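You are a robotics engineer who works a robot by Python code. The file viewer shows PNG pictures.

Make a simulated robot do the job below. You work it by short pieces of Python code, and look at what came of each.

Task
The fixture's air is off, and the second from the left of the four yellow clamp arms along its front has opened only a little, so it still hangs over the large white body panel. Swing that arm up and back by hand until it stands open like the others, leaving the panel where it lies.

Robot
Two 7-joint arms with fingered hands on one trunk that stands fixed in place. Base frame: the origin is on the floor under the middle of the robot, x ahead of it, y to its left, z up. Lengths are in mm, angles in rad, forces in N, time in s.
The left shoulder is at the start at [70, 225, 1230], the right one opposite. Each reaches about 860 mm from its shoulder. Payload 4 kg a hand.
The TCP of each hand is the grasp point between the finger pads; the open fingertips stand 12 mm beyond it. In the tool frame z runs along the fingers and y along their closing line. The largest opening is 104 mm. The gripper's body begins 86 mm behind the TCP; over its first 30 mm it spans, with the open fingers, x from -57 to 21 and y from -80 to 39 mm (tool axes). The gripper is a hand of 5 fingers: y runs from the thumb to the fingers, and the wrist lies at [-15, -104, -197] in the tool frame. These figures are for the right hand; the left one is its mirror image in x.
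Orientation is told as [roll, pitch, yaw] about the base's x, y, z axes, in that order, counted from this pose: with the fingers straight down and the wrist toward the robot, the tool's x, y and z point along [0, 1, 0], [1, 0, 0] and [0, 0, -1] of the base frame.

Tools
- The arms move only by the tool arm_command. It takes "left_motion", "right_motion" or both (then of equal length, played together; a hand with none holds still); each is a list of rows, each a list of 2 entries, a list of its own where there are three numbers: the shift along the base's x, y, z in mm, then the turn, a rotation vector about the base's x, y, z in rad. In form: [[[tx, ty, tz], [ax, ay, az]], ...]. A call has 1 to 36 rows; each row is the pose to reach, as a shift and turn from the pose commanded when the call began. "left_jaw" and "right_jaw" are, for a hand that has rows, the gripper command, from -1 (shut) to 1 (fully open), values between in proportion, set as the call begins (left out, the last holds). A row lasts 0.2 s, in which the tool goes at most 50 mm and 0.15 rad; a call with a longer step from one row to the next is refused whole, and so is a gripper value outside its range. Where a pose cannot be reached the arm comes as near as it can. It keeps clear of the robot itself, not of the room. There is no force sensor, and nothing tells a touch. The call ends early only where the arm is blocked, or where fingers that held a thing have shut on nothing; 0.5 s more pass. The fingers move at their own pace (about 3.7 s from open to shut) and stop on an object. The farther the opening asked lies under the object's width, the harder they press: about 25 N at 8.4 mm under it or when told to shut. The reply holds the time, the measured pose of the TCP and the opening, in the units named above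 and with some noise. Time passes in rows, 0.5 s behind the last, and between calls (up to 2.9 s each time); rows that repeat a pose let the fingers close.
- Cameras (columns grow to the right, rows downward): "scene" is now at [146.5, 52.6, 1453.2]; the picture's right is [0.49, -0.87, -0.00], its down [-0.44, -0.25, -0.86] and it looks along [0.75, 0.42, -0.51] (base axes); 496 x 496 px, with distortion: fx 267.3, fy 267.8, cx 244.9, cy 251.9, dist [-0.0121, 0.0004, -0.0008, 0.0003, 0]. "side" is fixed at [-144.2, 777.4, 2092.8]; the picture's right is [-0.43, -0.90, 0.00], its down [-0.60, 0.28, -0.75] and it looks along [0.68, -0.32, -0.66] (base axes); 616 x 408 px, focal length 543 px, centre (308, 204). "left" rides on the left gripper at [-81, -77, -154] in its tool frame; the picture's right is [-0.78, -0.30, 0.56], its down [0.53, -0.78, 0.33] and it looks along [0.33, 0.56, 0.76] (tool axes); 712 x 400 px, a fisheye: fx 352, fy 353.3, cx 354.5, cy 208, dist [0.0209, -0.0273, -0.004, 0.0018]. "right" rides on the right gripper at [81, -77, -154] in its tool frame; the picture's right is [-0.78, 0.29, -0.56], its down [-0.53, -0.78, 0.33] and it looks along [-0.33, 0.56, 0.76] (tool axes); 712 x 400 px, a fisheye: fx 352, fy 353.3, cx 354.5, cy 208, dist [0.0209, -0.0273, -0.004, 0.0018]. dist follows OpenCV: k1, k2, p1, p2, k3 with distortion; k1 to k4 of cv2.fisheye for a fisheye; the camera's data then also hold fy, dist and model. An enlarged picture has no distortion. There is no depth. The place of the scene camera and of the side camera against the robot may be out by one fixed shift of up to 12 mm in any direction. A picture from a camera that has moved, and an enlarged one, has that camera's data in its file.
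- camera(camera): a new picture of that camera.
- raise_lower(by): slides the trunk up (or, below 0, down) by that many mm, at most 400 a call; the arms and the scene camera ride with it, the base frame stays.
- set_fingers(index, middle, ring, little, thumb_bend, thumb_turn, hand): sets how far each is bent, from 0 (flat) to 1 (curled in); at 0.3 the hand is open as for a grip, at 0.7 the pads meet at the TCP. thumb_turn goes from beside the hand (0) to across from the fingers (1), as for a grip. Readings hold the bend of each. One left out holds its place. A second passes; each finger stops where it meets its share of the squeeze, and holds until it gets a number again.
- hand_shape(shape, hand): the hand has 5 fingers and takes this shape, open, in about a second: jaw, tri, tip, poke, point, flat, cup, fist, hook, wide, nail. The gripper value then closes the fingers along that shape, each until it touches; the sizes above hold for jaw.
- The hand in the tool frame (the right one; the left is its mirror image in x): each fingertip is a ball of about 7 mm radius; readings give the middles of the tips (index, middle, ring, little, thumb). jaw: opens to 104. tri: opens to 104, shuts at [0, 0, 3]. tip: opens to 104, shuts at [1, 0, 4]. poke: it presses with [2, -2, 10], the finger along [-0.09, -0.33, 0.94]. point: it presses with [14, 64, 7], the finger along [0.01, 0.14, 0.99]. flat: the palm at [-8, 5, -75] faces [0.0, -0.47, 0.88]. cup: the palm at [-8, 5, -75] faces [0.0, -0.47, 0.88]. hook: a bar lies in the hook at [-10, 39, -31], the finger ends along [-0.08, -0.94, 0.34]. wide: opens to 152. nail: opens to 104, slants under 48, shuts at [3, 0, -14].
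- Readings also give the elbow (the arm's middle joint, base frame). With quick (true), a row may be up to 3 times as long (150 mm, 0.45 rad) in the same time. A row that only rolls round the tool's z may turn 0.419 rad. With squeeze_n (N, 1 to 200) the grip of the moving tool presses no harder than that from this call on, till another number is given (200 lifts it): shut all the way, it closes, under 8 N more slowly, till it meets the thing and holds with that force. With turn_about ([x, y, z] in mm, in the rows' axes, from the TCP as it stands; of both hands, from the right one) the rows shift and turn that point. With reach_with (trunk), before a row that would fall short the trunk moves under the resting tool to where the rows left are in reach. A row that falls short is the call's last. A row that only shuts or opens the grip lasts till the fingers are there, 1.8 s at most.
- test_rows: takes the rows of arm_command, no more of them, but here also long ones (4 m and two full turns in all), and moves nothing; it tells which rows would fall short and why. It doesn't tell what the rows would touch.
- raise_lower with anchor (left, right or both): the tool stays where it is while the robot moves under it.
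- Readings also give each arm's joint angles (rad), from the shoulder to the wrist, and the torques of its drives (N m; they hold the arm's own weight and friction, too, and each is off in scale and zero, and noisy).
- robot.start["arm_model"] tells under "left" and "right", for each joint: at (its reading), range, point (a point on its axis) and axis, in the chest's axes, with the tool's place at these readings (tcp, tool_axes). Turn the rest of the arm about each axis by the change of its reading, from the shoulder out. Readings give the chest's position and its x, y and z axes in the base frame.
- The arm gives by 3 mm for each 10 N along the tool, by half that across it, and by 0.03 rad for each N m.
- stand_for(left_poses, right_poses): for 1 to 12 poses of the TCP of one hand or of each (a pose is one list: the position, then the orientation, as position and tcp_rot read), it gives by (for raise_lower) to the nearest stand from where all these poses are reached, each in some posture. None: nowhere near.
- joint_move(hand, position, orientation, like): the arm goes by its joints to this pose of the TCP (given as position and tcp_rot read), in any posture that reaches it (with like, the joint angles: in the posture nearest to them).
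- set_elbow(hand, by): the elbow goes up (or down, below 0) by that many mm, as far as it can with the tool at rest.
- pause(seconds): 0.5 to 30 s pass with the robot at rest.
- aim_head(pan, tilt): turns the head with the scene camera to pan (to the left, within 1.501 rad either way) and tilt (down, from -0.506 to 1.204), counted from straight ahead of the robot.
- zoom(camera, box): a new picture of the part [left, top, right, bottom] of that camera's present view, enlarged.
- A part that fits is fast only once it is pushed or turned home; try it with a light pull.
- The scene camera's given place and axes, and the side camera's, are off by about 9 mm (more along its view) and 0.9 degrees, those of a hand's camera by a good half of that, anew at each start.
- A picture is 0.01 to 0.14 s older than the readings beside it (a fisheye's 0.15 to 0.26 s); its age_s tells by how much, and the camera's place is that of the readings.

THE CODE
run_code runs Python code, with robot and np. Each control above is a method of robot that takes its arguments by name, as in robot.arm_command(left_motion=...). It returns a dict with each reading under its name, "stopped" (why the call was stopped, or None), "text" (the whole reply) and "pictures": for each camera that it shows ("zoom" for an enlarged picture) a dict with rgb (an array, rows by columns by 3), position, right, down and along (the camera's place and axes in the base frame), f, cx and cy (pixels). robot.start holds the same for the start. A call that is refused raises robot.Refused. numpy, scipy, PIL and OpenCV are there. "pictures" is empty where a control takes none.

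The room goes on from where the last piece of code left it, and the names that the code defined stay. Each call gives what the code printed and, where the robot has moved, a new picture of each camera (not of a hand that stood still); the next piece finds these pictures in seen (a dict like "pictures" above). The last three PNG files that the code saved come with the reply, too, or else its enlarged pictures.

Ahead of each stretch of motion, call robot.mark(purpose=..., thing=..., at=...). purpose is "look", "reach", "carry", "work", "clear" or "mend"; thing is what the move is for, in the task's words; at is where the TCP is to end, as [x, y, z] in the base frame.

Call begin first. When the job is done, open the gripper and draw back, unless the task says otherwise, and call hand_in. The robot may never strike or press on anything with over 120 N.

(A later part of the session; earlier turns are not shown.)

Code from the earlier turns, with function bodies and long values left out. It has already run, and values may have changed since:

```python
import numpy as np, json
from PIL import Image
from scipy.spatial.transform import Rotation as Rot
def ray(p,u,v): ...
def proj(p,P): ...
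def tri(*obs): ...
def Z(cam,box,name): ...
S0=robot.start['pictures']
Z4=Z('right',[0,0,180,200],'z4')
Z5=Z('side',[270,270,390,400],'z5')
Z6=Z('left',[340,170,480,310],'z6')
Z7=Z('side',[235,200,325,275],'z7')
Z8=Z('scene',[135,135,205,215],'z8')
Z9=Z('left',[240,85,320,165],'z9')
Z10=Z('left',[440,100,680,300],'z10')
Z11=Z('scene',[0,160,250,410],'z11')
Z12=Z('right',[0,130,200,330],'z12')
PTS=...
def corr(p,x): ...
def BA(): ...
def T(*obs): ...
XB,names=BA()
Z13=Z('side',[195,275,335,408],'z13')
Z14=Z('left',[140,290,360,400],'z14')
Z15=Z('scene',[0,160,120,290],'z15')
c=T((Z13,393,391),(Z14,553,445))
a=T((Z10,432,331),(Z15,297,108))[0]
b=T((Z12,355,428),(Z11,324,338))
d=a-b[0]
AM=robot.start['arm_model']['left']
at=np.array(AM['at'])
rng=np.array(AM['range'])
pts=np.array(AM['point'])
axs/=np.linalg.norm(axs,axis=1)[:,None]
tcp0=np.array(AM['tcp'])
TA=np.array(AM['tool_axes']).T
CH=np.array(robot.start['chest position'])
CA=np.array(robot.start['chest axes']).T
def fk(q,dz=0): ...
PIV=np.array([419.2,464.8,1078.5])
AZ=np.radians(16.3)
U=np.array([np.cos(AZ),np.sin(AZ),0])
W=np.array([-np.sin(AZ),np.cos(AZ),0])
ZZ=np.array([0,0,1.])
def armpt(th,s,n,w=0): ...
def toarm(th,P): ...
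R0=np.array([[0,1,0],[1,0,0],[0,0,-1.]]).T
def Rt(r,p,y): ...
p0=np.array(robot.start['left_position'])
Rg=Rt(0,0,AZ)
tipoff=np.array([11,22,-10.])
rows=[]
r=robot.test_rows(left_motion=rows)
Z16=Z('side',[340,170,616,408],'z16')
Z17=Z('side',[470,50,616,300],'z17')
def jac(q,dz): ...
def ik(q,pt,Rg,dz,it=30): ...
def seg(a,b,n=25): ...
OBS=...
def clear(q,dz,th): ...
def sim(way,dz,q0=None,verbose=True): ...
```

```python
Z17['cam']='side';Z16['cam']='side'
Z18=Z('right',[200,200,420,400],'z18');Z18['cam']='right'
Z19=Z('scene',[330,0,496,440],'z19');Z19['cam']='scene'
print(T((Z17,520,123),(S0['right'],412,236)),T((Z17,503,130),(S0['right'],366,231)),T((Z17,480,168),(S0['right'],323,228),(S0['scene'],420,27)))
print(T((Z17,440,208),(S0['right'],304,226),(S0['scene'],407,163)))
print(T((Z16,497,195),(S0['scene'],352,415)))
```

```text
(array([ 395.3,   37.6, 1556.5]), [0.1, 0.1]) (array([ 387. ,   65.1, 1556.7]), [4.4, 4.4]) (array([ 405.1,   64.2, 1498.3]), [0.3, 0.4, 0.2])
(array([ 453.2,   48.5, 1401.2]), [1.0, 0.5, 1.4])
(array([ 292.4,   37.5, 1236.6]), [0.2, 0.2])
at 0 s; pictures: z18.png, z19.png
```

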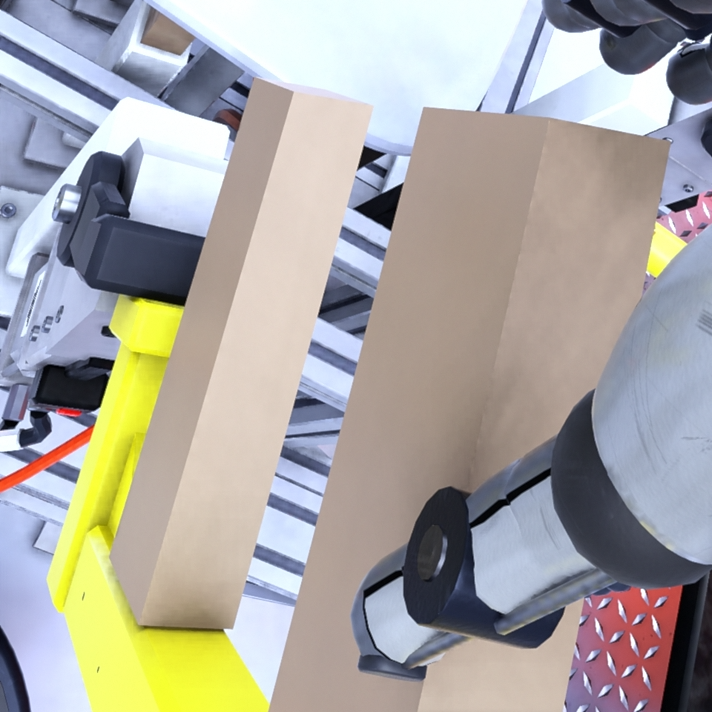

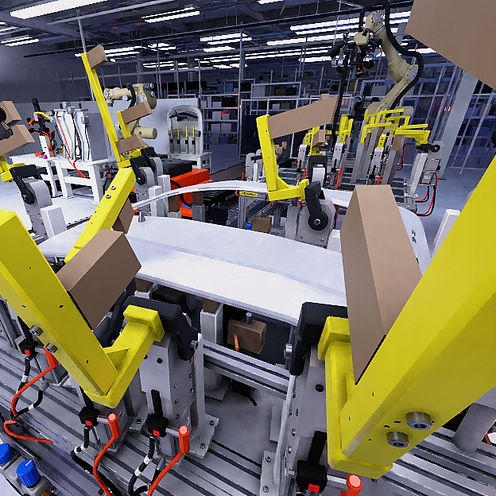

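```python
def Rh(pf): return Rot.from_rotvec(-W*np.radians(pf)).as_matrix()@Rt(0,0,AZ)
print(Rh(15).round(2))
for dz,pa,pb in((0,20,10),(80,10,0),(80,15,0),(80,10,10),(100,10,0),(60,15,5)):
    print('dz',dz,pa,pb)
    way=[]
    for P,t in [(armpt(25,345,175),25),(armpt(25,345,105),25)]+[(armpt(t,308,111),t) for t in (25,45,65,85,105)]:
        R=Rh(pa+(pb-pa)*(t-25)/80);way.append((P-R@tipoff,R,t))
    sim(way,dz)
```

```text
[[-0.28  0.93  0.25]
 [ 0.96  0.27  0.07]
 [ 0.    0.26 -0.97]]
dz 0 20 10
25 [ 635.  516. 1366.] q [-0.36  2.34  0.38  1.16  1.99 -0.8   0.33] e0.000 elb [ 171.  456. 1444.] [144, 171, 334, 196, 152, 238]
25 [ 663.  525. 1303.] q [-0.47  2.32  0.36  1.19  1.94 -0.66  0.39] e0.000 elb [ 192.  461. 1426.] [138, 157, 309, 194, 143, 168]
25 [ 629.  515. 1292.] q [-0.3   2.28  0.23  1.39  1.83 -0.63  0.52] e0.000 elb [ 155.  471. 1433.] [156, 164, 339, 204, 136, 174]
45 [ 539.  488. 1359.] q [ 0.05  2.27  0.17  1.56  1.87 -0.88  0.5 ] e0.000 elb [  80.  474. 1446.] [185, 213, 342, 210, 156, 201]
65 [ 433.  457. 1389.] q [ 0.43  2.28  0.07  1.77  1.93 -1.11  0.52] e0.000 elb [-1.000e+00  4.750e+02  1.434e+03] [207, 277, 329, 211, 196, 199]
85 [ 323.  425. 1380.] q [ 0.83  2.3  -0.05  2.    2.02 -1.31  0.55] e0.000 elb [ -77.  471. 1393.] [211, 348, 306, 206, 246, 198]
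105 [ 224.  396. 1334.] q [ 1.25  2.37 -0.2   2.23  2.15 -1.48  0.55] e0.000 elb [-145.  458. 1323.] [211, 409, 249, 212, 297, 202]
dz 80 10 0
25 [ 632.  516. 1369.] q [-0.46  2.32  0.38  1.17  2.03 -0.86  0.31] e0.000 elb [ 190.  461. 1508.] [127, 180, 361, 222, 171, 254]
25 [ 661.  524. 1306.] q [-0.61  2.31  0.38  1.15  2.02 -0.72  0.33] e0.000 elb [ 216.  463. 1487.] [117, 163, 332, 210, 157, 184]
25 [ 626.  514. 1296.] q [-0.45  2.27  0.26  1.36  1.9  -0.68  0.46] e0.000 elb [ 181.  475. 1496.] [133, 166, 358, 225, 149, 190]
45 [ 536.  488. 1362.] q [-0.04  2.24  0.14  1.59  1.9  -0.91  0.5 ] e0.000 elb [  99.  482. 1515.] [163, 213, 363, 240, 172, 202]
65 [ 430.  457. 1393.] q [ 0.39  2.23 -0.02  1.84  1.93 -1.13  0.54] e0.000 elb [  12.  485. 1505.] [185, 274, 350, 240, 207, 198]
85 [ 321.  425. 1384.] q [ 0.83  2.29 -0.21  2.11  2.03 -1.29  0.56] e0.000 elb [ -74.  476. 1468.] [190, 341, 312, 226, 248, 199]
105 [ 222.  396. 1337.] q [ 1.25  2.44 -0.42  2.37  2.14 -1.4   0.52] e0.000 elb [-157.  445. 1404.] [190, 401, 233, 212, 284, 205]
dz 80 15 0
25 [ 633.  516. 1368.] q [-0.4   2.28  0.34  1.28  1.91 -0.75  0.41] e0.000 elb [ 174.  470. 1506.] [135, 177, 367, 229, 163, 247]
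25 [ 662.  524. 1304.] q [-0.56  2.28  0.33  1.26  1.88 -0.61  0.45] e0.000 elb [ 203.  470. 1487.] [124, 159, 340, 218, 149, 177]
25 [ 627.  514. 1294.] q [-0.39  2.24  0.2   1.45  1.76 -0.58  0.6 ] e0.000 elb [ 169.  480. 1495.] [139, 166, 365, 226, 144, 183]
45 [ 537.  488. 1361.] q [ 0.01  2.22  0.1   1.66  1.81 -0.85  0.56] e0.000 elb [  89.  487. 1510.] [166, 216, 365, 237, 167, 203]
65 [ 431.  457. 1392.] q [ 0.43  2.23 -0.05  1.88  1.89 -1.09  0.57] e0.000 elb [   5.  487. 1501.] [186, 278, 351, 236, 206, 198]
85 [ 321.  425. 1384.] q [ 0.85  2.3  -0.23  2.12  2.02 -1.27  0.57] e0.000 elb [ -79.  474. 1467.] [190, 345, 313, 223, 249, 199]
105 [ 222.  396. 1337.] q [ 1.25  2.44 -0.42  2.37  2.15 -1.39  0.52] e0.000 elb [-158.  443. 1406.] [190, 402, 233, 212, 284, 205]
dz 80 10 10
25 [ 632.  516. 1369.] q [-0.46  2.32  0.38  1.17  2.03 -0.86  0.31] e0.000 elb [ 190.  461. 1508.] [127, 180, 361, 222, 171, 254]
25 [ 661.  524. 1306.] q [-0.61  2.31  0.38  1.15  2.02 -0.72  0.33] e0.000 elb [ 216.  463. 1487.] [117, 163, 332, 210, 157, 184]
25 [ 626.  514. 1296.] q [-0.45  2.27  0.26  1.36  1.9  -0.68  0.46] e0.000 elb [ 181.  475. 1496.] [133, 166, 358, 225, 149, 190]
45 [ 537.  488. 1361.] q [-0.01  2.23  0.1   1.64  1.85 -0.87  0.54] e0.000 elb [  92.  484. 1514.] [165, 216, 365, 238, 170, 202]
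65 [ 432.  457. 1391.] q [ 0.47  2.23 -0.09  1.92  1.86 -1.04  0.59] e0.000 elb [  -3.  486. 1499.] [187, 285, 352, 231, 206, 199]
85 [ 323.  425. 1381.] q [ 0.95  2.33 -0.31  2.2   1.96 -1.16  0.59] e0.000 elb [ -99.  468. 1456.] [190, 360, 315, 211, 252, 198]
105 [ 224.  396. 1334.] q [ 1.4   2.52 -0.5   2.47  2.09 -1.25  0.5 ] e0.000 elb [-186.  424. 1372.] [190, 419, 235, 212, 297, 202]
dz 100 10 0
25 [ 632.  516. 1369.] q [-0.46  2.3   0.36  1.22  1.99 -0.82  0.35] e0.000 elb [ 188.  466. 1523.] [130, 184, 371, 234, 175, 254]
25 [ 661.  524. 1306.] q [-0.62  2.3   0.37  1.19  1.98 -0.68  0.37] e0.000 elb [ 217.  467. 1501.] [118, 166, 342, 220, 159, 184]
25 [ 626.  514. 1296.] q [-0.46  2.25  0.24  1.4   1.86 -0.64  0.5 ] e0.000 elb [ 182.  478. 1511.] [133, 170, 367, 232, 152, 190]
45 [ 536.  488. 1362.] q [-0.04  2.22  0.11  1.64  1.85 -0.88  0.54] e0.000 elb [  98.  486. 1530.] [161, 218, 371, 246, 175, 202]
65 [ 430.  457. 1393.] q [ 0.41  2.22 -0.07  1.9   1.9  -1.09  0.57] e0.000 elb [   9.  488. 1520.] [181, 280, 358, 243, 210, 198]
85 [ 321.  425. 1384.] q [ 0.86  2.3  -0.28  2.16  2.   -1.23  0.57] e0.000 elb [ -81.  473. 1486.] [185, 348, 315, 226, 251, 199]
105 [ 222.  396. 1337.] q [ 1.27  2.48 -0.5   2.43  2.12 -1.32  0.51] e0.000 elb [-167.  435. 1422.] [185, 405, 231, 212, 284, 205]
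dz 60 15 5
25 [ 633.  516. 1368.] q [-0.4   2.31  0.36  1.23  1.96 -0.79  0.37] e0.000 elb [ 176.  464. 1491.] [134, 174, 357, 219, 161, 247]
25 [ 662.  524. 1304.] q [-0.54  2.3   0.35  1.22  1.93 -0.65  0.41] e0.000 elb [ 203.  467. 1472.] [125, 157, 330, 210, 147, 177]
25 [ 627.  514. 1294.] q [-0.38  2.26  0.22  1.42  1.81 -0.62  0.54] e0.000 elb [ 168.  477. 1480.] [141, 163, 356, 220, 141, 183]
45 [ 537.  488. 1360.] q [ 0.02  2.23  0.12  1.63  1.84 -0.86  0.54] e0.000 elb [  86.  483. 1495.] [170, 214, 359, 230, 164, 202]
65 [ 432.  457. 1391.] q [ 0.44  2.24 -0.03  1.87  1.9  -1.09  0.56] e0.000 elb [1.000e+00 4.840e+02 1.483e+03] [192, 278, 344, 228, 203, 199]
85 [ 322.  425. 1382.] q [ 0.88  2.3  -0.2   2.11  2.01 -1.26  0.57] e0.000 elb [ -84.  473. 1444.] [196, 348, 312, 216, 249, 199]
105 [ 223.  396. 1335.] q [ 1.3   2.44 -0.39  2.37  2.14 -1.38  0.52] e0.000 elb [-162.  443. 1374.] [196, 408, 237, 212, 290, 203]
at 0 s; pictures: none, as the robot has not moved
```

```python
robot.mark(purpose='reach',thing='second yellow clamp arm',at=[626,514,1296])
r=robot.raise_lower(by=80);print(r['text'])
r=robot.hand_shape(shape='hook',hand='left');print(r['text'])
```

```text
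clock: 1.5
left_position: [287.2, 413.6, 1514.3]
left_tcp_rot: [0.002, 0.0, 0.002]
left_opening: 103.8
left_shape: jaw
left_bend: [0.3, 0.3, 0.3, 0.3, 0.3, 0.97]
left_fingertips: [[-5.5, 57.9, 3.3], [10.8, 58.9, 4.1], [28.5, 59.7, 0.1], [42.9, 56.2, -19.3], [0.4, -59.0, 2.0]]
left_joint angles: [0.595, 2.227, 0.276, 1.644, 2.243, -1.691, 0.227]
left_joint torques: [0.11, 14.34, 5.86, -5.35, -0.14, 0.83, 0.03]
left_elbow: [-30.1, 484.8, 1491.1]
right_position: [370.8, 51.4, 1610.6]
right_tcp_rot: [0.001, 0.003, -0.001]
right_opening: 103.7
right_shape: jaw
right_bend: [0.3, 0.3, 0.3, 0.3, 0.3, 0.97]
right_fingertips: [[6.6, 57.7, 4.0], [-11.5, 59.4, 4.8], [-28.6, 58.8, 0.2], [-43.2, 56.6, -17.8], [0.1, -59.6, 2.2]]
right_joint angles: [2.656, -0.042, -1.328, 0.881, -1.346, 2.011, -2.11]
right_joint torques: [8.9, 6.23, 2.08, -3.59, -0.56, -0.21, 0.03]
right_elbow: [219.9, -194.9, 1603.6]
trunk travel left (down, up): [-805.0, 135.0]
chest position: [0.5, 1.3, 1309.4]
chest axes: [[1.0, 0.0, -0.0004], [0.0, 1.0, -0.0004], [0.0004, 0.0004, 1.0]]
head pan, tilt: [0.511, 0.532]
clock: 3.1
left_position: [286.5, 415.0, 1515.5]
left_tcp_rot: [0.002, 0.0, 0.002]
left_opening: 39.9
left_shape: hook
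left_bend: [0.58, 0.48, 0.54, 0.63, 0.76, 0.15]
left_fingertips: [[-8.3, 33.8, -16.3], [9.8, 40.6, -7.8], [27.3, 33.4, -14.2], [47.3, 25.3, -27.8], [-48.3, 48.6, -42.2]]
left_joint angles: [0.593, 2.229, 0.278, 1.642, 2.244, -1.691, 0.227]
left_joint torques: [0.62, 13.11, 5.69, -5.06, -0.18, 0.93, 0.05]
left_elbow: [-29.0, 483.5, 1490.2]
right_position: [370.7, 51.4, 1611.1]
right_tcp_rot: [0.001, 0.003, -0.001]
right_opening: 103.7
right_shape: jaw
right_bend: [0.3, 0.3, 0.3, 0.3, 0.3, 0.97]
right_fingertips: [[6.6, 57.7, 4.0], [-11.5, 59.4, 4.8], [-28.6, 58.8, 0.2], [-43.2, 56.6, -17.8], [0.1, -59.6, 2.2]]
right_joint angles: [2.658, -0.042, -1.328, 0.88, -1.346, 2.011, -2.112]
right_joint torques: [8.48, 6.35, 2.02, -3.4, -0.51, -0.3, 0.05]
right_elbow: [219.9, -194.9, 1603.6]
trunk travel left (down, up): [-805.0, 135.0]
chest position: [-0.0, 1.1, 1309.4]
chest axes: [[1.0, 0.0, 0.0], [0.0, 1.0, -0.0002], [0.0, 0.0002, 1.0]]
head pan, tilt: [0.511, 0.532]
at 3 s; pictures: scene, right, left, side
```

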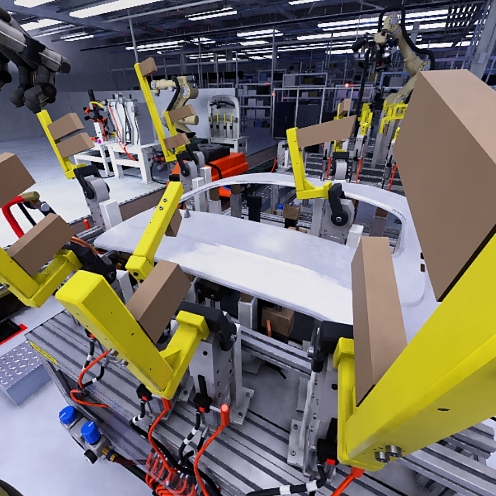

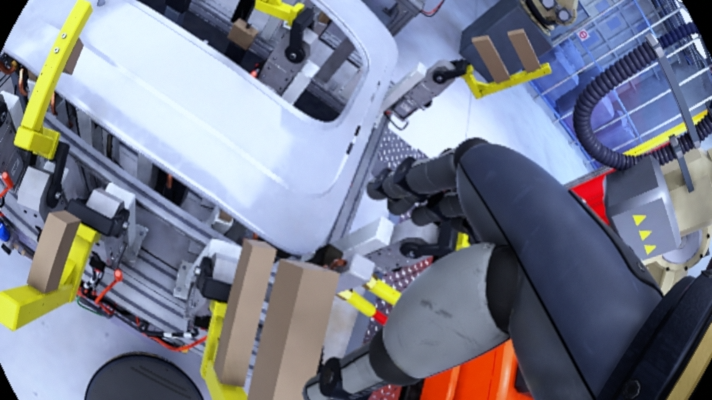

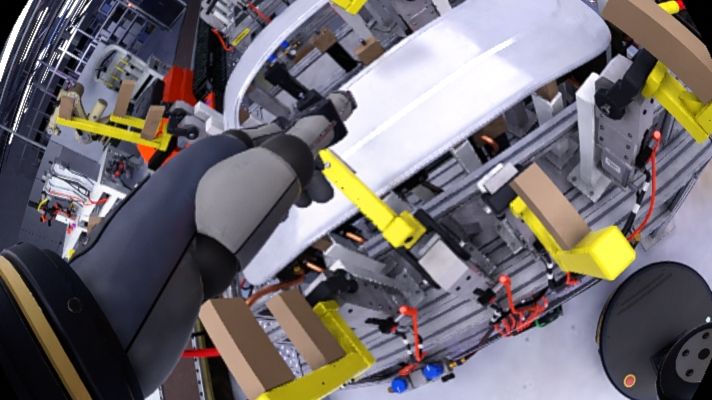

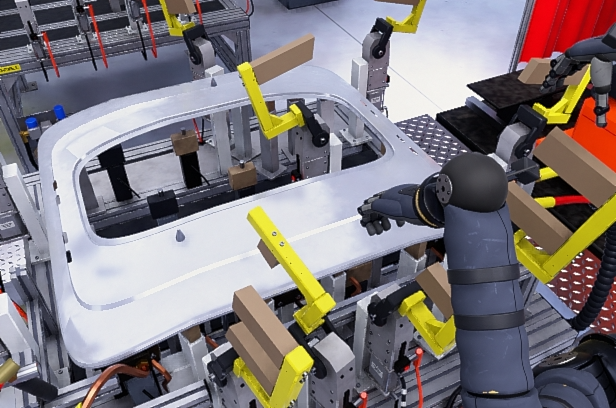

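```python
from PIL import ImageDraw
def pose(r): return np.array(r['left_position']),Rt(*r['left_tcp_rot'])
def tipsW(r):
    p,R=pose(r);return p+np.array(r['left_fingertips'])@R.T
def boxedges(th,s0=100,s1=324,n0=119,n1=151,hw=16):
    C=[[[armpt(th,s,n,w) for w in(-hw,hw)] for n in(n0,n1)] for s in(s0,s1)];E=[]
    for i in(0,1):
        for j in(0,1):
            E+=[(C[0][i][j],C[1][i][j]),(C[i][0][j],C[i][1][j]),(C[i][j][0],C[i][j][1])]
    return E
def ZO(cam,box,name,r=None,th=None):
    p=robot.zoom(camera=cam,box=box)['pictures']['zoom'];p['cam']=cam
    im=Image.fromarray(p['rgb']);d=ImageDraw.Draw(im);q=corr(p,XB)
    if r is not None:
        for u,v in proj(q,tipsW(r)):d.ellipse([u-3,v-3,u+3,v+3],outline=(255,0,0))
    if th is not None:
        for a,b in boxedges(th):d.line(list(proj(q,[a,b]).ravel()),fill=(0,0,255))
    im.save(name+'.png');return p
A1=ZO('scene',[0,30,90,120],'a1',r);A2=ZO('side',[345,170,450,245],'a2',r);A3=ZO('scene',[110,170,220,290],'a3',r,25)
```

```text
at 3 s; pictures: a1.png, a2.png, a3.png
```

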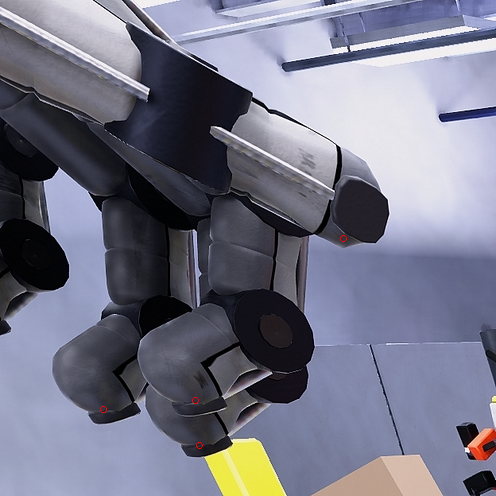

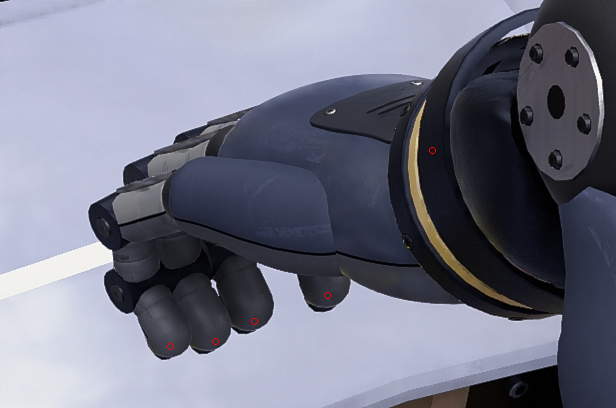

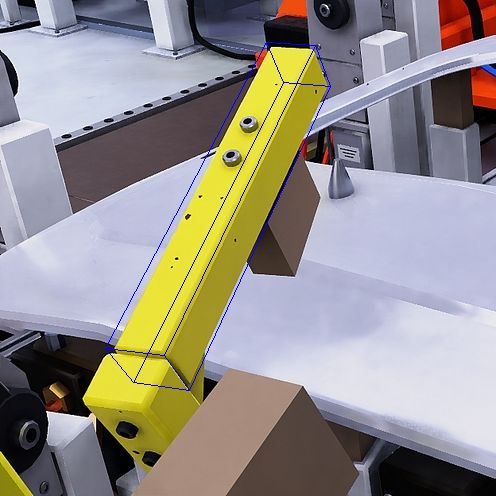

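```python
p,R=pose(r)
def onplane(P,u,v,xt):
    o,d=ray(corr(P,XB),u,v);o=R.T@(o-p);d=R.T@d
    return (o+d*(xt-o[0])/d[0]).round(1)
for n,(u,v,x) in dict(ipad=(178,362,-8.3),ipadtop=(185,312,-8.3),ifront=(139,360,-8.3),inail=(195,415,-8.3),idip=(275,330,-17),icrease=(207,303,-8.3),imid=(209,235,-8.3),
   rpad=(93,370,27.3),rfront=(52,370,27.3),rtop=(95,322,27.3),rmid=(103,250,27.3),rmidtop=(104,200,27.3),rprox1=(88,188,27.3),rprox2=(15,115,27.3),mnail=(205,457,9.8),mfront=(146,410,9.8)).items():
    print(n,onplane(A1,u,v,x))
for n,o in dict(ipad=[(A1,178,362),(A2,250,303)],rpad=[(A1,93,370),(A2,165,330)]).items():
    X,e=T(*o);print(n,(R.T@(X-p)).round(1),e)
print(onplane(A2,115,293,36),onplane(A2,102,228,56))
```

```text
ipad [ -8.3  33.2 -22.8]
ipadtop [ -8.3  37.6 -31.1]
ifront [ -8.3  26.6 -23.2]
inail [ -8.3  32.9 -13.8]
idip [-17.   48.5 -28.2]
icrease [ -8.3  42.2 -32.7]
imid [ -8.3  46.7 -43.8]
rpad [ 27.3  34.2 -21.3]
rfront [ 27.3  27.  -21.4]
rtop [ 27.3  37.9 -29.7]
rmid [ 27.3  44.3 -42.2]
rmidtop [ 27.3  47.8 -50.8]
rprox1 [ 27.3  45.7 -52.6]
rprox2 [ 27.3  37.7 -63.5]
mnail [ 9.8 40.8 -5.6]
mfront [  9.8  33.  -14.4]
ipad [ 12.5  40.9 -20.4] [3.3, 3.3]
rpad [ 40.2  39.1 -20.4] [1.2, 1.2]
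[36.  71.  -3.2] [ 56.   49.6 -53.3]
at 3 s; pictures: none, as the robot has not moved
```

```python
from scipy.interpolate import CubicSpline,PchipInterpolator
PAD=np.array([9.5,33.5,-20.])
def tcp_for(th,s,n,pf,w=0):
    R=Rh(pf);return armpt(th,s,n,w)-R@PAD,R
cmdP,cmdR=np.array([286.8,414.3,1515.2]),Rt(0.002,0,0.002)
def mkrows(path): return [[[float(x) for x in (P-cmdP)],[float(x) for x in Rot.from_matrix(R@cmdR.T).as_rotvec()]] for P,R in path]
def go(path,**k):
    global cmdP,cmdR
    r=robot.arm_command(left_motion=mkrows(path),**k)
    cmdP,cmdR=path[-1]
    p,R=pose(r)
    print('stopped',r['stopped'],'| err',(p-cmdP).round(1),Rot.from_matrix(R@cmdR.T).as_rotvec().round(3))
    for key in('clock','left_position','left_tcp_rot','left_fingertips','left_joint angles','left_joint torques','left_elbow','chest position','right_position'):print(key,r[key])
    return r
P1,R1=tcp_for(25,345,170,5);print(P1)
Pm=np.array([520,482,1432.])
rv=Rot.from_matrix(R1@cmdR.T).as_rotvec()
N=10;path=[]
for i in range(1,N+1):
    f=i/N;f=f*f*(3-2*f)
    P=cmdP+(Pm-cmdP)*f;P[2]+=10*np.sin(np.pi*f)
    path.append((P,Rot.from_rotvec(rv*f).as_matrix()@cmdR))
print(robot.test_rows(left_motion=mkrows(path+[(P1,R1),tcp_for(25,343,104,5)]+[tcp_for(t,313-10*(t-25)/80,111,5-5*(t-25)/80) for t in range(25,106,10)]))['text'])
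r=go(path)
print(clear(np.array(r['left_joint angles']),80,25))
sim([(Pm,R1,25)],80);
```

```text
[ 622.65920801  514.39779521 1355.53201275]
every row is in reach
left fingertips at the last pose, as now bent (base frame): [[246.0, 396.0, 1339.0], [248.0, 415.0, 1331.0], [236.0, 431.0, 1337.0], [221.0, 446.0, 1351.0], [272.0, 361.0, 1365.0]]
stopped None | err [-1.2  1.1  1.7] [ 0.004  0.001 -0.002]
clock 5.6
left_position [518.8, 483.1, 1433.7]
left_tcp_rot [0.004, -0.087, 0.282]
left_fingertips [[-7.8, 33.1, -17.2], [9.7, 37.1, -10.1], [28.1, 31.6, -15.2], [47.0, 21.7, -30.4], [-48.9, 49.0, -42.4]]
left_joint angles [-0.052, 2.292, 0.278, 1.421, 2.021, -1.136, 0.374]
left_joint torques [7.49, 16.36, 7.55, -5.74, -0.43, 1.12, 0.09]
left_elbow [100.3, 467.9, 1528.2]
chest position [-0.3, 0.1, 1311.2]
right_position [370.7, 51.2, 1611.2]
{'up-arm3': 161, 'up-arm1': 227, 'up-tgt': 413, 'fore-arm3': 256, 'fore-arm1': 204, 'fore-tgt': 366}
25 [ 520.  482. 1432.] q [-0.05  2.29  0.27  1.43  2.02 -1.13  0.38] e0.000 elb [ 102.  469. 1531.] [160, 227, 413, 255, 204, 364]
at 6 s; pictures: scene, left, side
```

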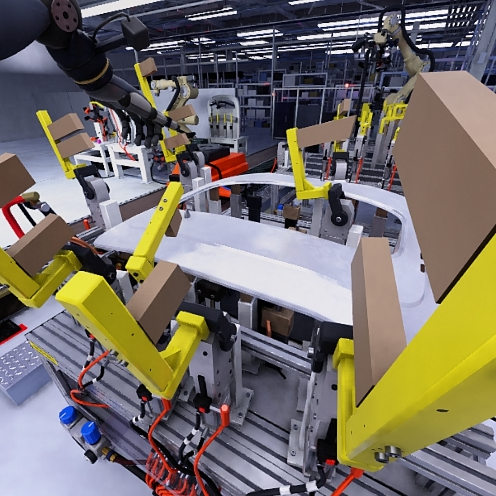

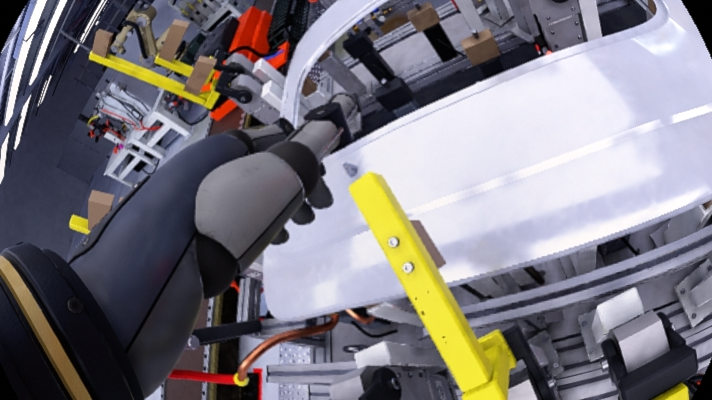

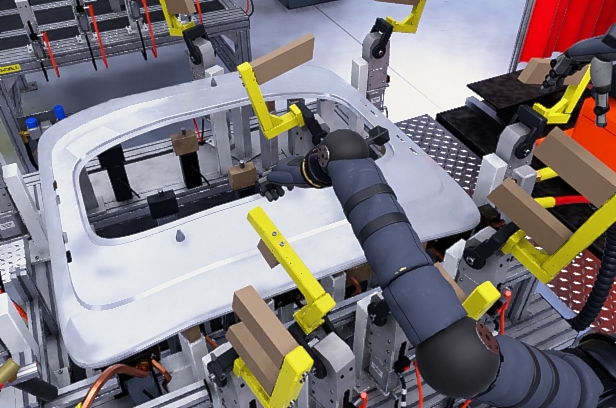

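```python
B1=ZO('left',[270,130,470,330],'b1',r,25);B2=ZO('scene',[120,100,230,240],'b2',r,25)
print(ray(corr(B1,XB),0,0)[0])
for n in('boltfar','boltnear','cone'):print(n,proj(corr(B1,XB),T(*PTS[n])[0]))
```

```text
[ 450.36440205  378.53686191 1582.03701417]
boltfar [[434.23055616 390.23147373]]
boltnear [[484.11822648 476.63356065]]
cone [[266.09419477 129.83529139]]
at 6 s; pictures: b1.png, b2.png
```

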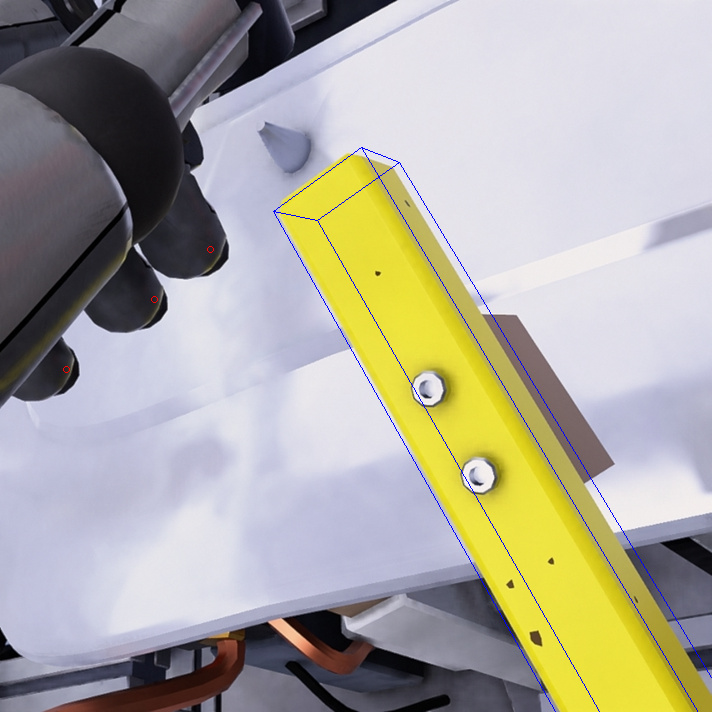

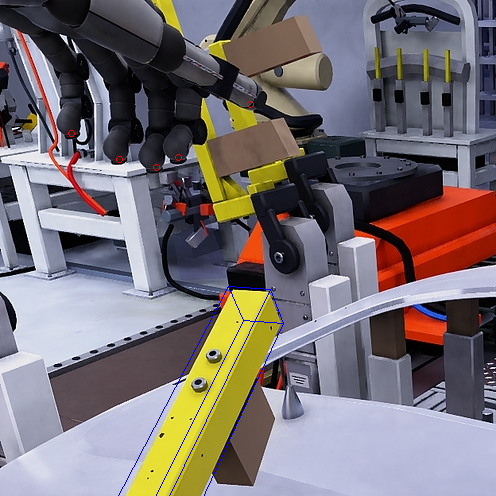

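```python
PAD=np.array([9.8,32.5,-20.])
cur=toarm(25,cmdP+cmdR@PAD);print(cur)
K=np.array([cur,[315,212,0],[343,165,0],[345,128,0],[336,107,0],[315,106,0]])
L=np.r_[0,np.cumsum(np.linalg.norm(np.diff(K,axis=0),axis=1))]
sp=PchipInterpolator(L,K);print(L)
steps=np.array([8,18,25,27,25,22,19,16,13,11,9,8,7,5,3.]);ls=np.cumsum(steps)/steps.sum()*L[-1]
print(sp(ls).round())
path=[tcp_for(25,s,n,5,w) for s,n,w in sp(ls)]
robot.mark(purpose='reach',thing='second yellow clamp arm',at=[float(x) for x in path[-1][0]])
r=go(path)
print(clear(np.array(r['left_joint angles']),80,25))
print(toarm(25,tipsW(r)).round(1))
B1=ZO('left',[230,110,400,280],'b1',r,25);B2=ZO('scene',[130,150,210,230],'b2',r,25);B3=ZO('side',[215,170,325,260],'b3',r,25)
```

```text
[278.83494408 285.13019519  -1.98255324]
[  0.          81.60800963 136.3163271  173.37034172 196.21766104
 217.24145708]
[[282. 278.  -2.]
 [290. 261.  -1.]
 [301. 239.  -0.]
 [313. 215.  -0.]
 [328. 193.   0.]
 [340. 175.   0.]
 [344. 157.   0.]
 [345. 140.   0.]
 [345. 127.   0.]
 [342. 115.   0.]
 [337. 107.   0.]
 [332. 107.   0.]
 [325. 106.   0.]
 [319. 106.   0.]
 [315. 106.   0.]]
stopped None | err [1.1 1.1 0.9] [ 0.003  0.001 -0.004]
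clock 8.9
left_position [624.7, 515.4, 1285.8]
left_tcp_rot [0.003, -0.087, 0.28]
left_fingertips [[-7.8, 33.1, -17.2], [9.7, 37.1, -10.1], [28.1, 31.6, -15.2], [47.0, 21.7, -30.4], [-48.9, 49.0, -42.4]]
left_joint angles [-0.511, 2.279, 0.304, 1.286, 1.998, -0.77, 0.367]
left_joint torques [11.25, 15.69, 8.03, -6.44, -0.27, 0.99, 0.08]
left_elbow [192.6, 473.2, 1490.4]
chest position [0.3, 0.1, 1309.4]
right_position [369.5, 52.0, 1611.3]
{'up-arm3': 128, 'up-arm1': 162, 'up-tgt': 348, 'fore-arm3': 221, 'fore-arm1': 150, 'fore-tgt': 186}
[[316.2 103.3 -17.1]
 [317.6  95.3   0.4]
 [314.3 102.   18.8]
 [310.3 119.7  37.7]
 [339.5 121.5 -58.3]]
at 9 s; pictures: scene, left, side, b1.png, b2.png, b3.png
```

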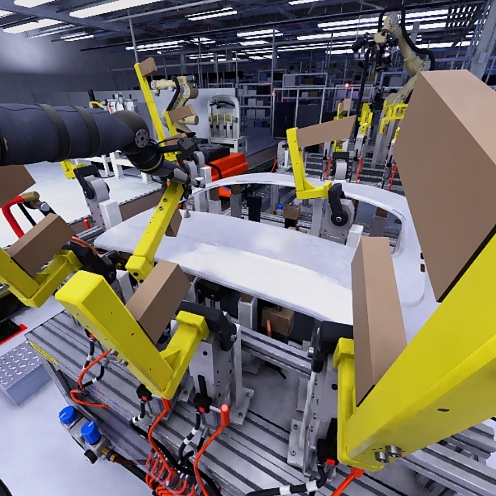

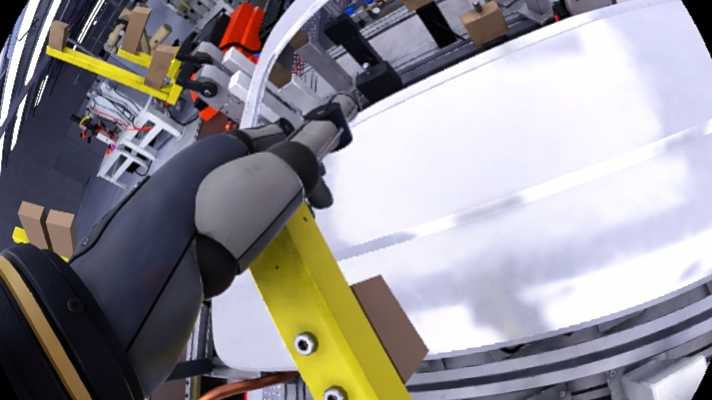

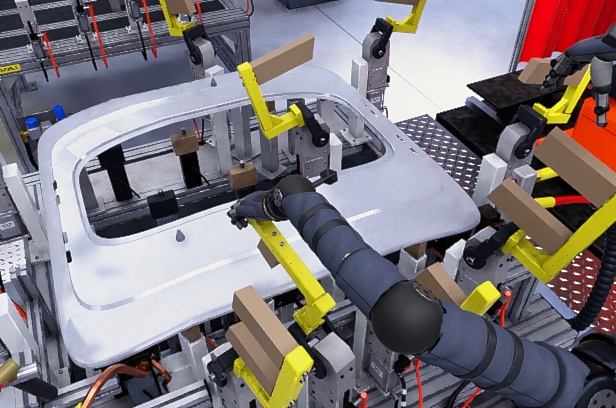

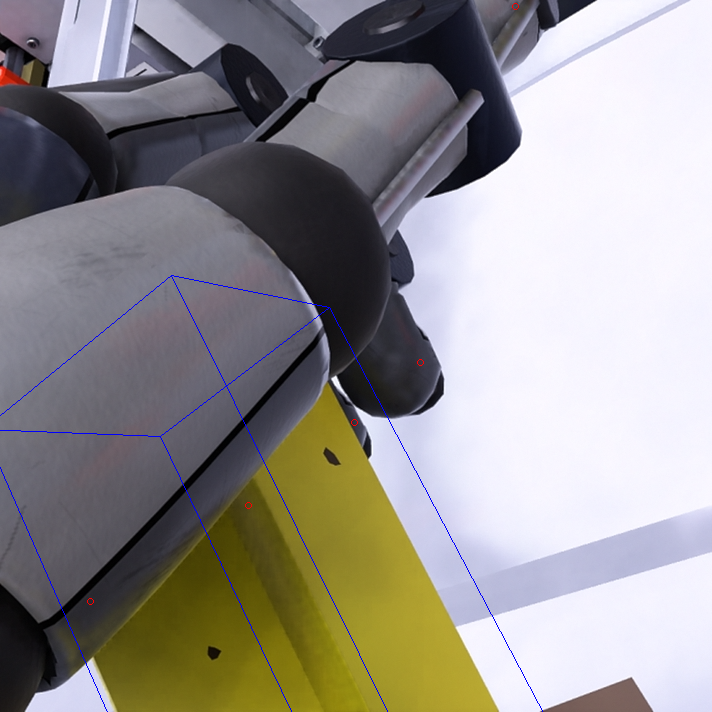

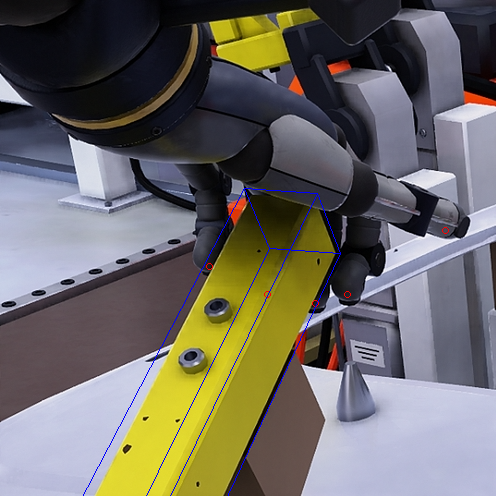

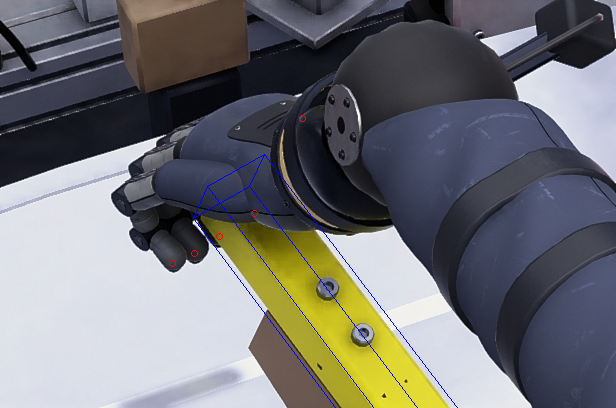

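```python
def arc(t,n=111):
    f=(t-25)/80;return tcp_for(t,313-10*f,n,5-5*f,0.5)
robot.mark(purpose='work',thing='second yellow clamp arm',at=[float(x) for x in arc(105)[0]])
ths=[25,26,27.5,29.5,32,35,38,41,44,47,49,50]
r=go([arc(t) for t in ths])
print(toarm(50,tipsW(r)).round(1))
B1=ZO('left',[200,110,490,400],'b1',r,50);B2=ZO('scene',[70,100,210,280],'b2',r,50);B3=ZO('side',[250,180,380,340],'b3',r,50)
```

```text
stopped None | err [ 9.3  2.1 -6.4] [-0.003  0.015 -0.008]
clock 11.8
left_position [510.7, 481.2, 1358.9]
left_tcp_rot [0.001, -0.045, 0.276]
left_fingertips [[-9.6, 29.0, -17.1], [10.2, 39.7, -9.9], [29.1, 26.5, -16.6], [47.0, 21.7, -30.4], [-48.9, 49.0, -42.4]]
left_joint angles [0.028, 2.227, 0.129, 1.627, 1.943, -1.031, 0.466]
left_joint torques [9.89, 19.23, 8.57, -5.41, -0.12, -1.95, 0.04]
left_elbow [84.1, 485.5, 1511.9]
chest position [5.4, 0.7, 1308.6]
right_position [377.6, 52.8, 1609.4]
[[ 3.064e+02  9.970e+01 -1.980e+01]
 [ 3.084e+02  8.680e+01 -1.000e-01]
 [ 3.045e+02  1.010e+02  1.890e+01]
 [ 3.116e+02  1.138e+02  3.690e+01]
 [ 3.383e+02  1.023e+02 -5.930e+01]]
at 12 s; pictures: scene, right, left, side, b1.png, b2.png, b3.png
```

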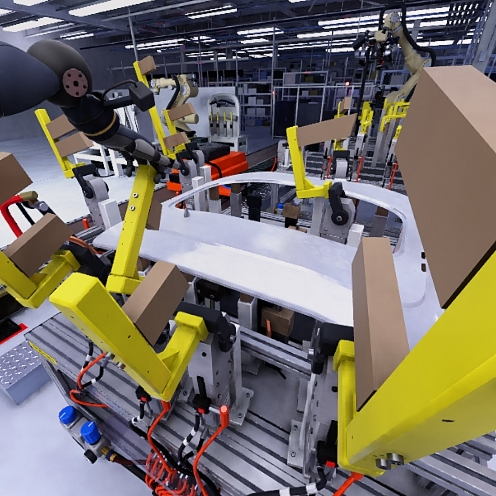

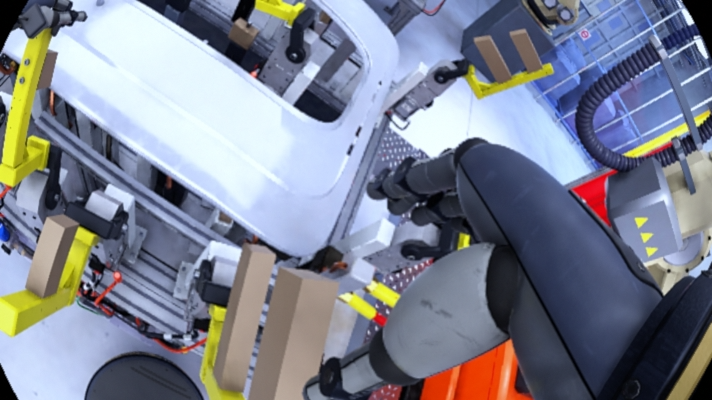

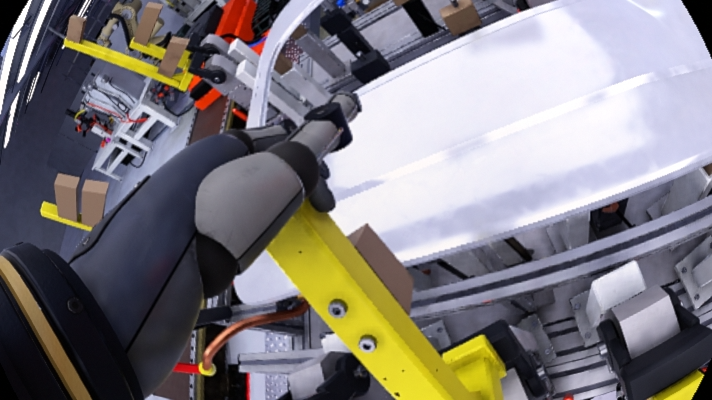

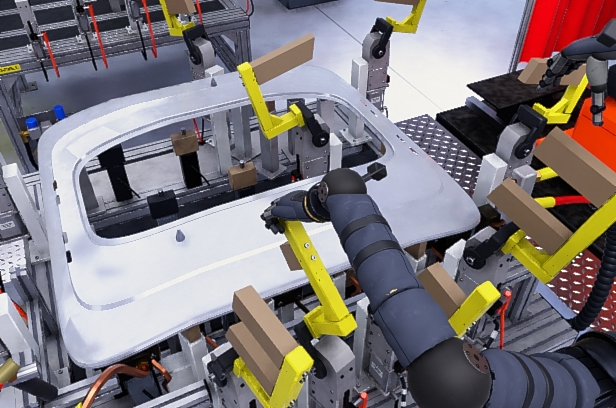

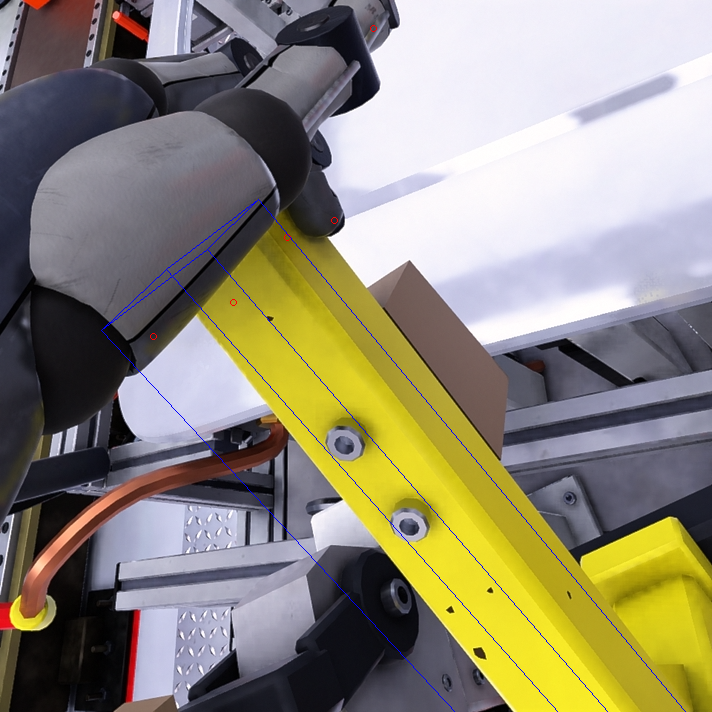

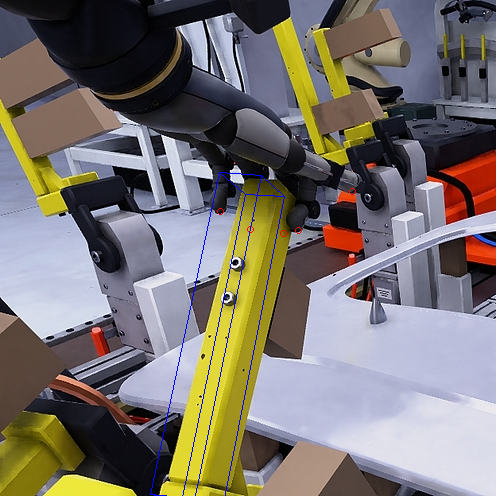

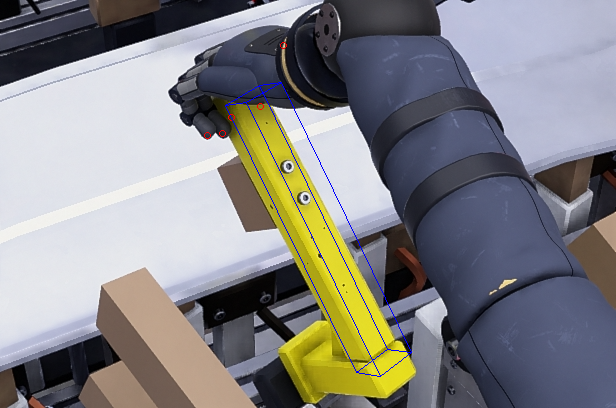

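```python
def angle_from(P,s,n):
    d=P-PIV;return np.degrees(np.arctan2(d[2],d@U)-np.arctan2(n,s)),np.hypot(d[2],d@U)-np.hypot(s,n),d@W
a=T((B1,345,442),(B2,236,263),(B3,287,166));b=T((B1,409,524),(B2,228,298),(B3,305,198))
print(a,b,angle_from(a[0],255.3,154.3),angle_from(b[0],229.4,154.3))
th=angle_from(a[0],255.3,154.3)[0]
np.set_printoptions(suppress=True)
print(toarm(th,tipsW(r)).round(1))
q=np.array(r['left_joint angles']);J=jac(q,80)[3]
dt=np.array(r['left_joint torques'])-np.array([6.9,16.2,7.3,-6.0,-0.35,1.05,0.08])
print('force on clamp ~',np.linalg.lstsq(J[:3].T,dt,rcond=None)[0])
sim([(*arc(t),t) for t in (60,70,80,90,100,105,109)],80,q);
```

```text
(array([ 484.5,  484.6, 1368.5]), [0.6, 0.4, 0.3]) (array([ 466.7,  479. , 1349.8]), [0.8, 0.1, 0.7]) (np.float64(45.61178599764295), np.float64(-0.3872829311236501), np.float64(0.6766086885812631)) (np.float64(45.71853630543348), np.float64(-0.6724374339241876), np.float64(0.29756647231022165))
[[297.8 122.9 -19.8]
 [300.9 110.2  -0.1]
 [295.9 124.   18.9]
 [301.9 137.3  36.9]
 [329.5 127.9 -59.3]]
force on clamp ~ [-17.67788375  -2.28707457   6.67852501]
60 [ 447.  463. 1380.] q [ 0.29  2.22  0.02  1.79  1.93 -1.13  0.52] e0.000 elb [  33.  488. 1506.] [181, 256, 354, 241, 193, 197]
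70 [ 392.  447. 1384.] q [ 0.53  2.22 -0.08  1.93  1.95 -1.21  0.55] e0.000 elb [ -12.  488. 1492.] [189, 290, 345, 235, 213, 196]
80 [ 337.  431. 1378.] q [ 0.77  2.26 -0.2   2.07  2.   -1.28  0.57] e0.000 elb [ -58.  483. 1471.] [190, 327, 326, 225, 234, 195]
90 [ 284.  416. 1363.] q [ 1.    2.32 -0.31  2.22  2.05 -1.33  0.56] e0.000 elb [-103.  471. 1445.] [190, 362, 296, 214, 256, 195]
100 [ 235.  401. 1338.] q [ 1.22  2.4  -0.42  2.35  2.11 -1.37  0.54] e0.000 elb [-147.  452. 1410.] [190, 394, 256, 208, 275, 196]
105 [ 212.  395. 1322.] q [ 1.32  2.46 -0.48  2.42  2.13 -1.39  0.51] e0.000 elb [-167.  440. 1389.] [190, 407, 234, 208, 284, 197]
109 [ 195.  390. 1309.] q [ 1.41  2.5  -0.52  2.47  2.15 -1.41  0.49] e0.000 elb [-182.  429. 1370.] [190, 417, 217, 209, 291, 197]
at 12 s; pictures: none, as the robot has not moved
```

```python
MID=np.array([10.2,39.7,-9.9])
d=cmdP+cmdR@MID-PIV;rad0=np.hypot(d@U,d[2]);ph0=np.degrees(np.arctan2(d[2],d@U));w0=d@W;pf0=5-5*25/80
print(rad0,ph0,w0)
rad1=np.hypot(304,111);off=np.degrees(np.arctan2(111,304));ph1=106.5+off
def arc2(ph):
    f=(ph-ph0)/(ph1-ph0);R=Rh(pf0+(-5-pf0)*f);rad=rad0+(rad1-rad0)*min(1,3*f)
    return PIV+rad*(U*np.cos(np.radians(ph))+ZZ*np.sin(np.radians(ph)))+W*w0-R@MID,R
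st=np.array([1,2]+[3]*16+[2.5,2,1.6,1.3,1,.7,.4]);phs=ph0+np.cumsum(st)/st.sum()*(ph1-ph0)
path=[arc2(x) for x in phs]
t=robot.test_rows(left_motion=mkrows(path))['text'];print(t)
if t.startswith('every row'):
    robot.mark(purpose='work',thing='second yellow clamp arm',at=[float(x) for x in path[-1][0]])
    r=go(path)
    print(toarm(105,tipsW(r)).round(1))
    B1=ZO('left',[250,150,500,400],'b1',r,105);B2=ZO('scene',[0,170,200,400],'b2',r,105);B3=ZO('side',[290,230,490,408],'b3',r,105)
```

```text
322.98290546701617 67.8173575831188 0.8999999999999814
every row is in reach
left fingertips at the last pose, as now bent (base frame): [[229.0, 390.0, 1348.0], [232.0, 411.0, 1339.0], [216.0, 426.0, 1347.0], [208.0, 443.0, 1361.0], [262.0, 358.0, 1370.0]]
stopped None | err [ 9.4  2.5 -4.8] [-0.001  0.009 -0.013]
clock 17.4
left_position [207.4, 392.9, 1327.3]
left_tcp_rot [0.001, 0.096, 0.272]
left_fingertips [[-8.7, 31.0, -17.8], [9.3, 41.8, -10.0], [30.9, 31.8, -16.1], [47.0, 21.7, -30.4], [-48.9, 49.0, -42.4]]
left_joint angles [1.34, 2.309, -0.412, 2.372, 2.147, -1.599, 0.583]
left_joint torques [-1.2, 8.89, 8.32, -8.23, 0.6, -1.86, 0.08]
left_elbow [-135.5, 474.4, 1376.5]
chest position [5.8, 2.6, 1309.6]
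right_position [376.4, 54.5, 1609.8]
[[304.  116.3 -18.7]
 [292.9 108.7  -0.8]
 [302.  115.7  20.9]
 [318.9 119.9  37.1]
 [320.8  91.3 -59.2]]
at 17 s; pictures: scene, left, side, b1.png, b2.png, b3.png
```

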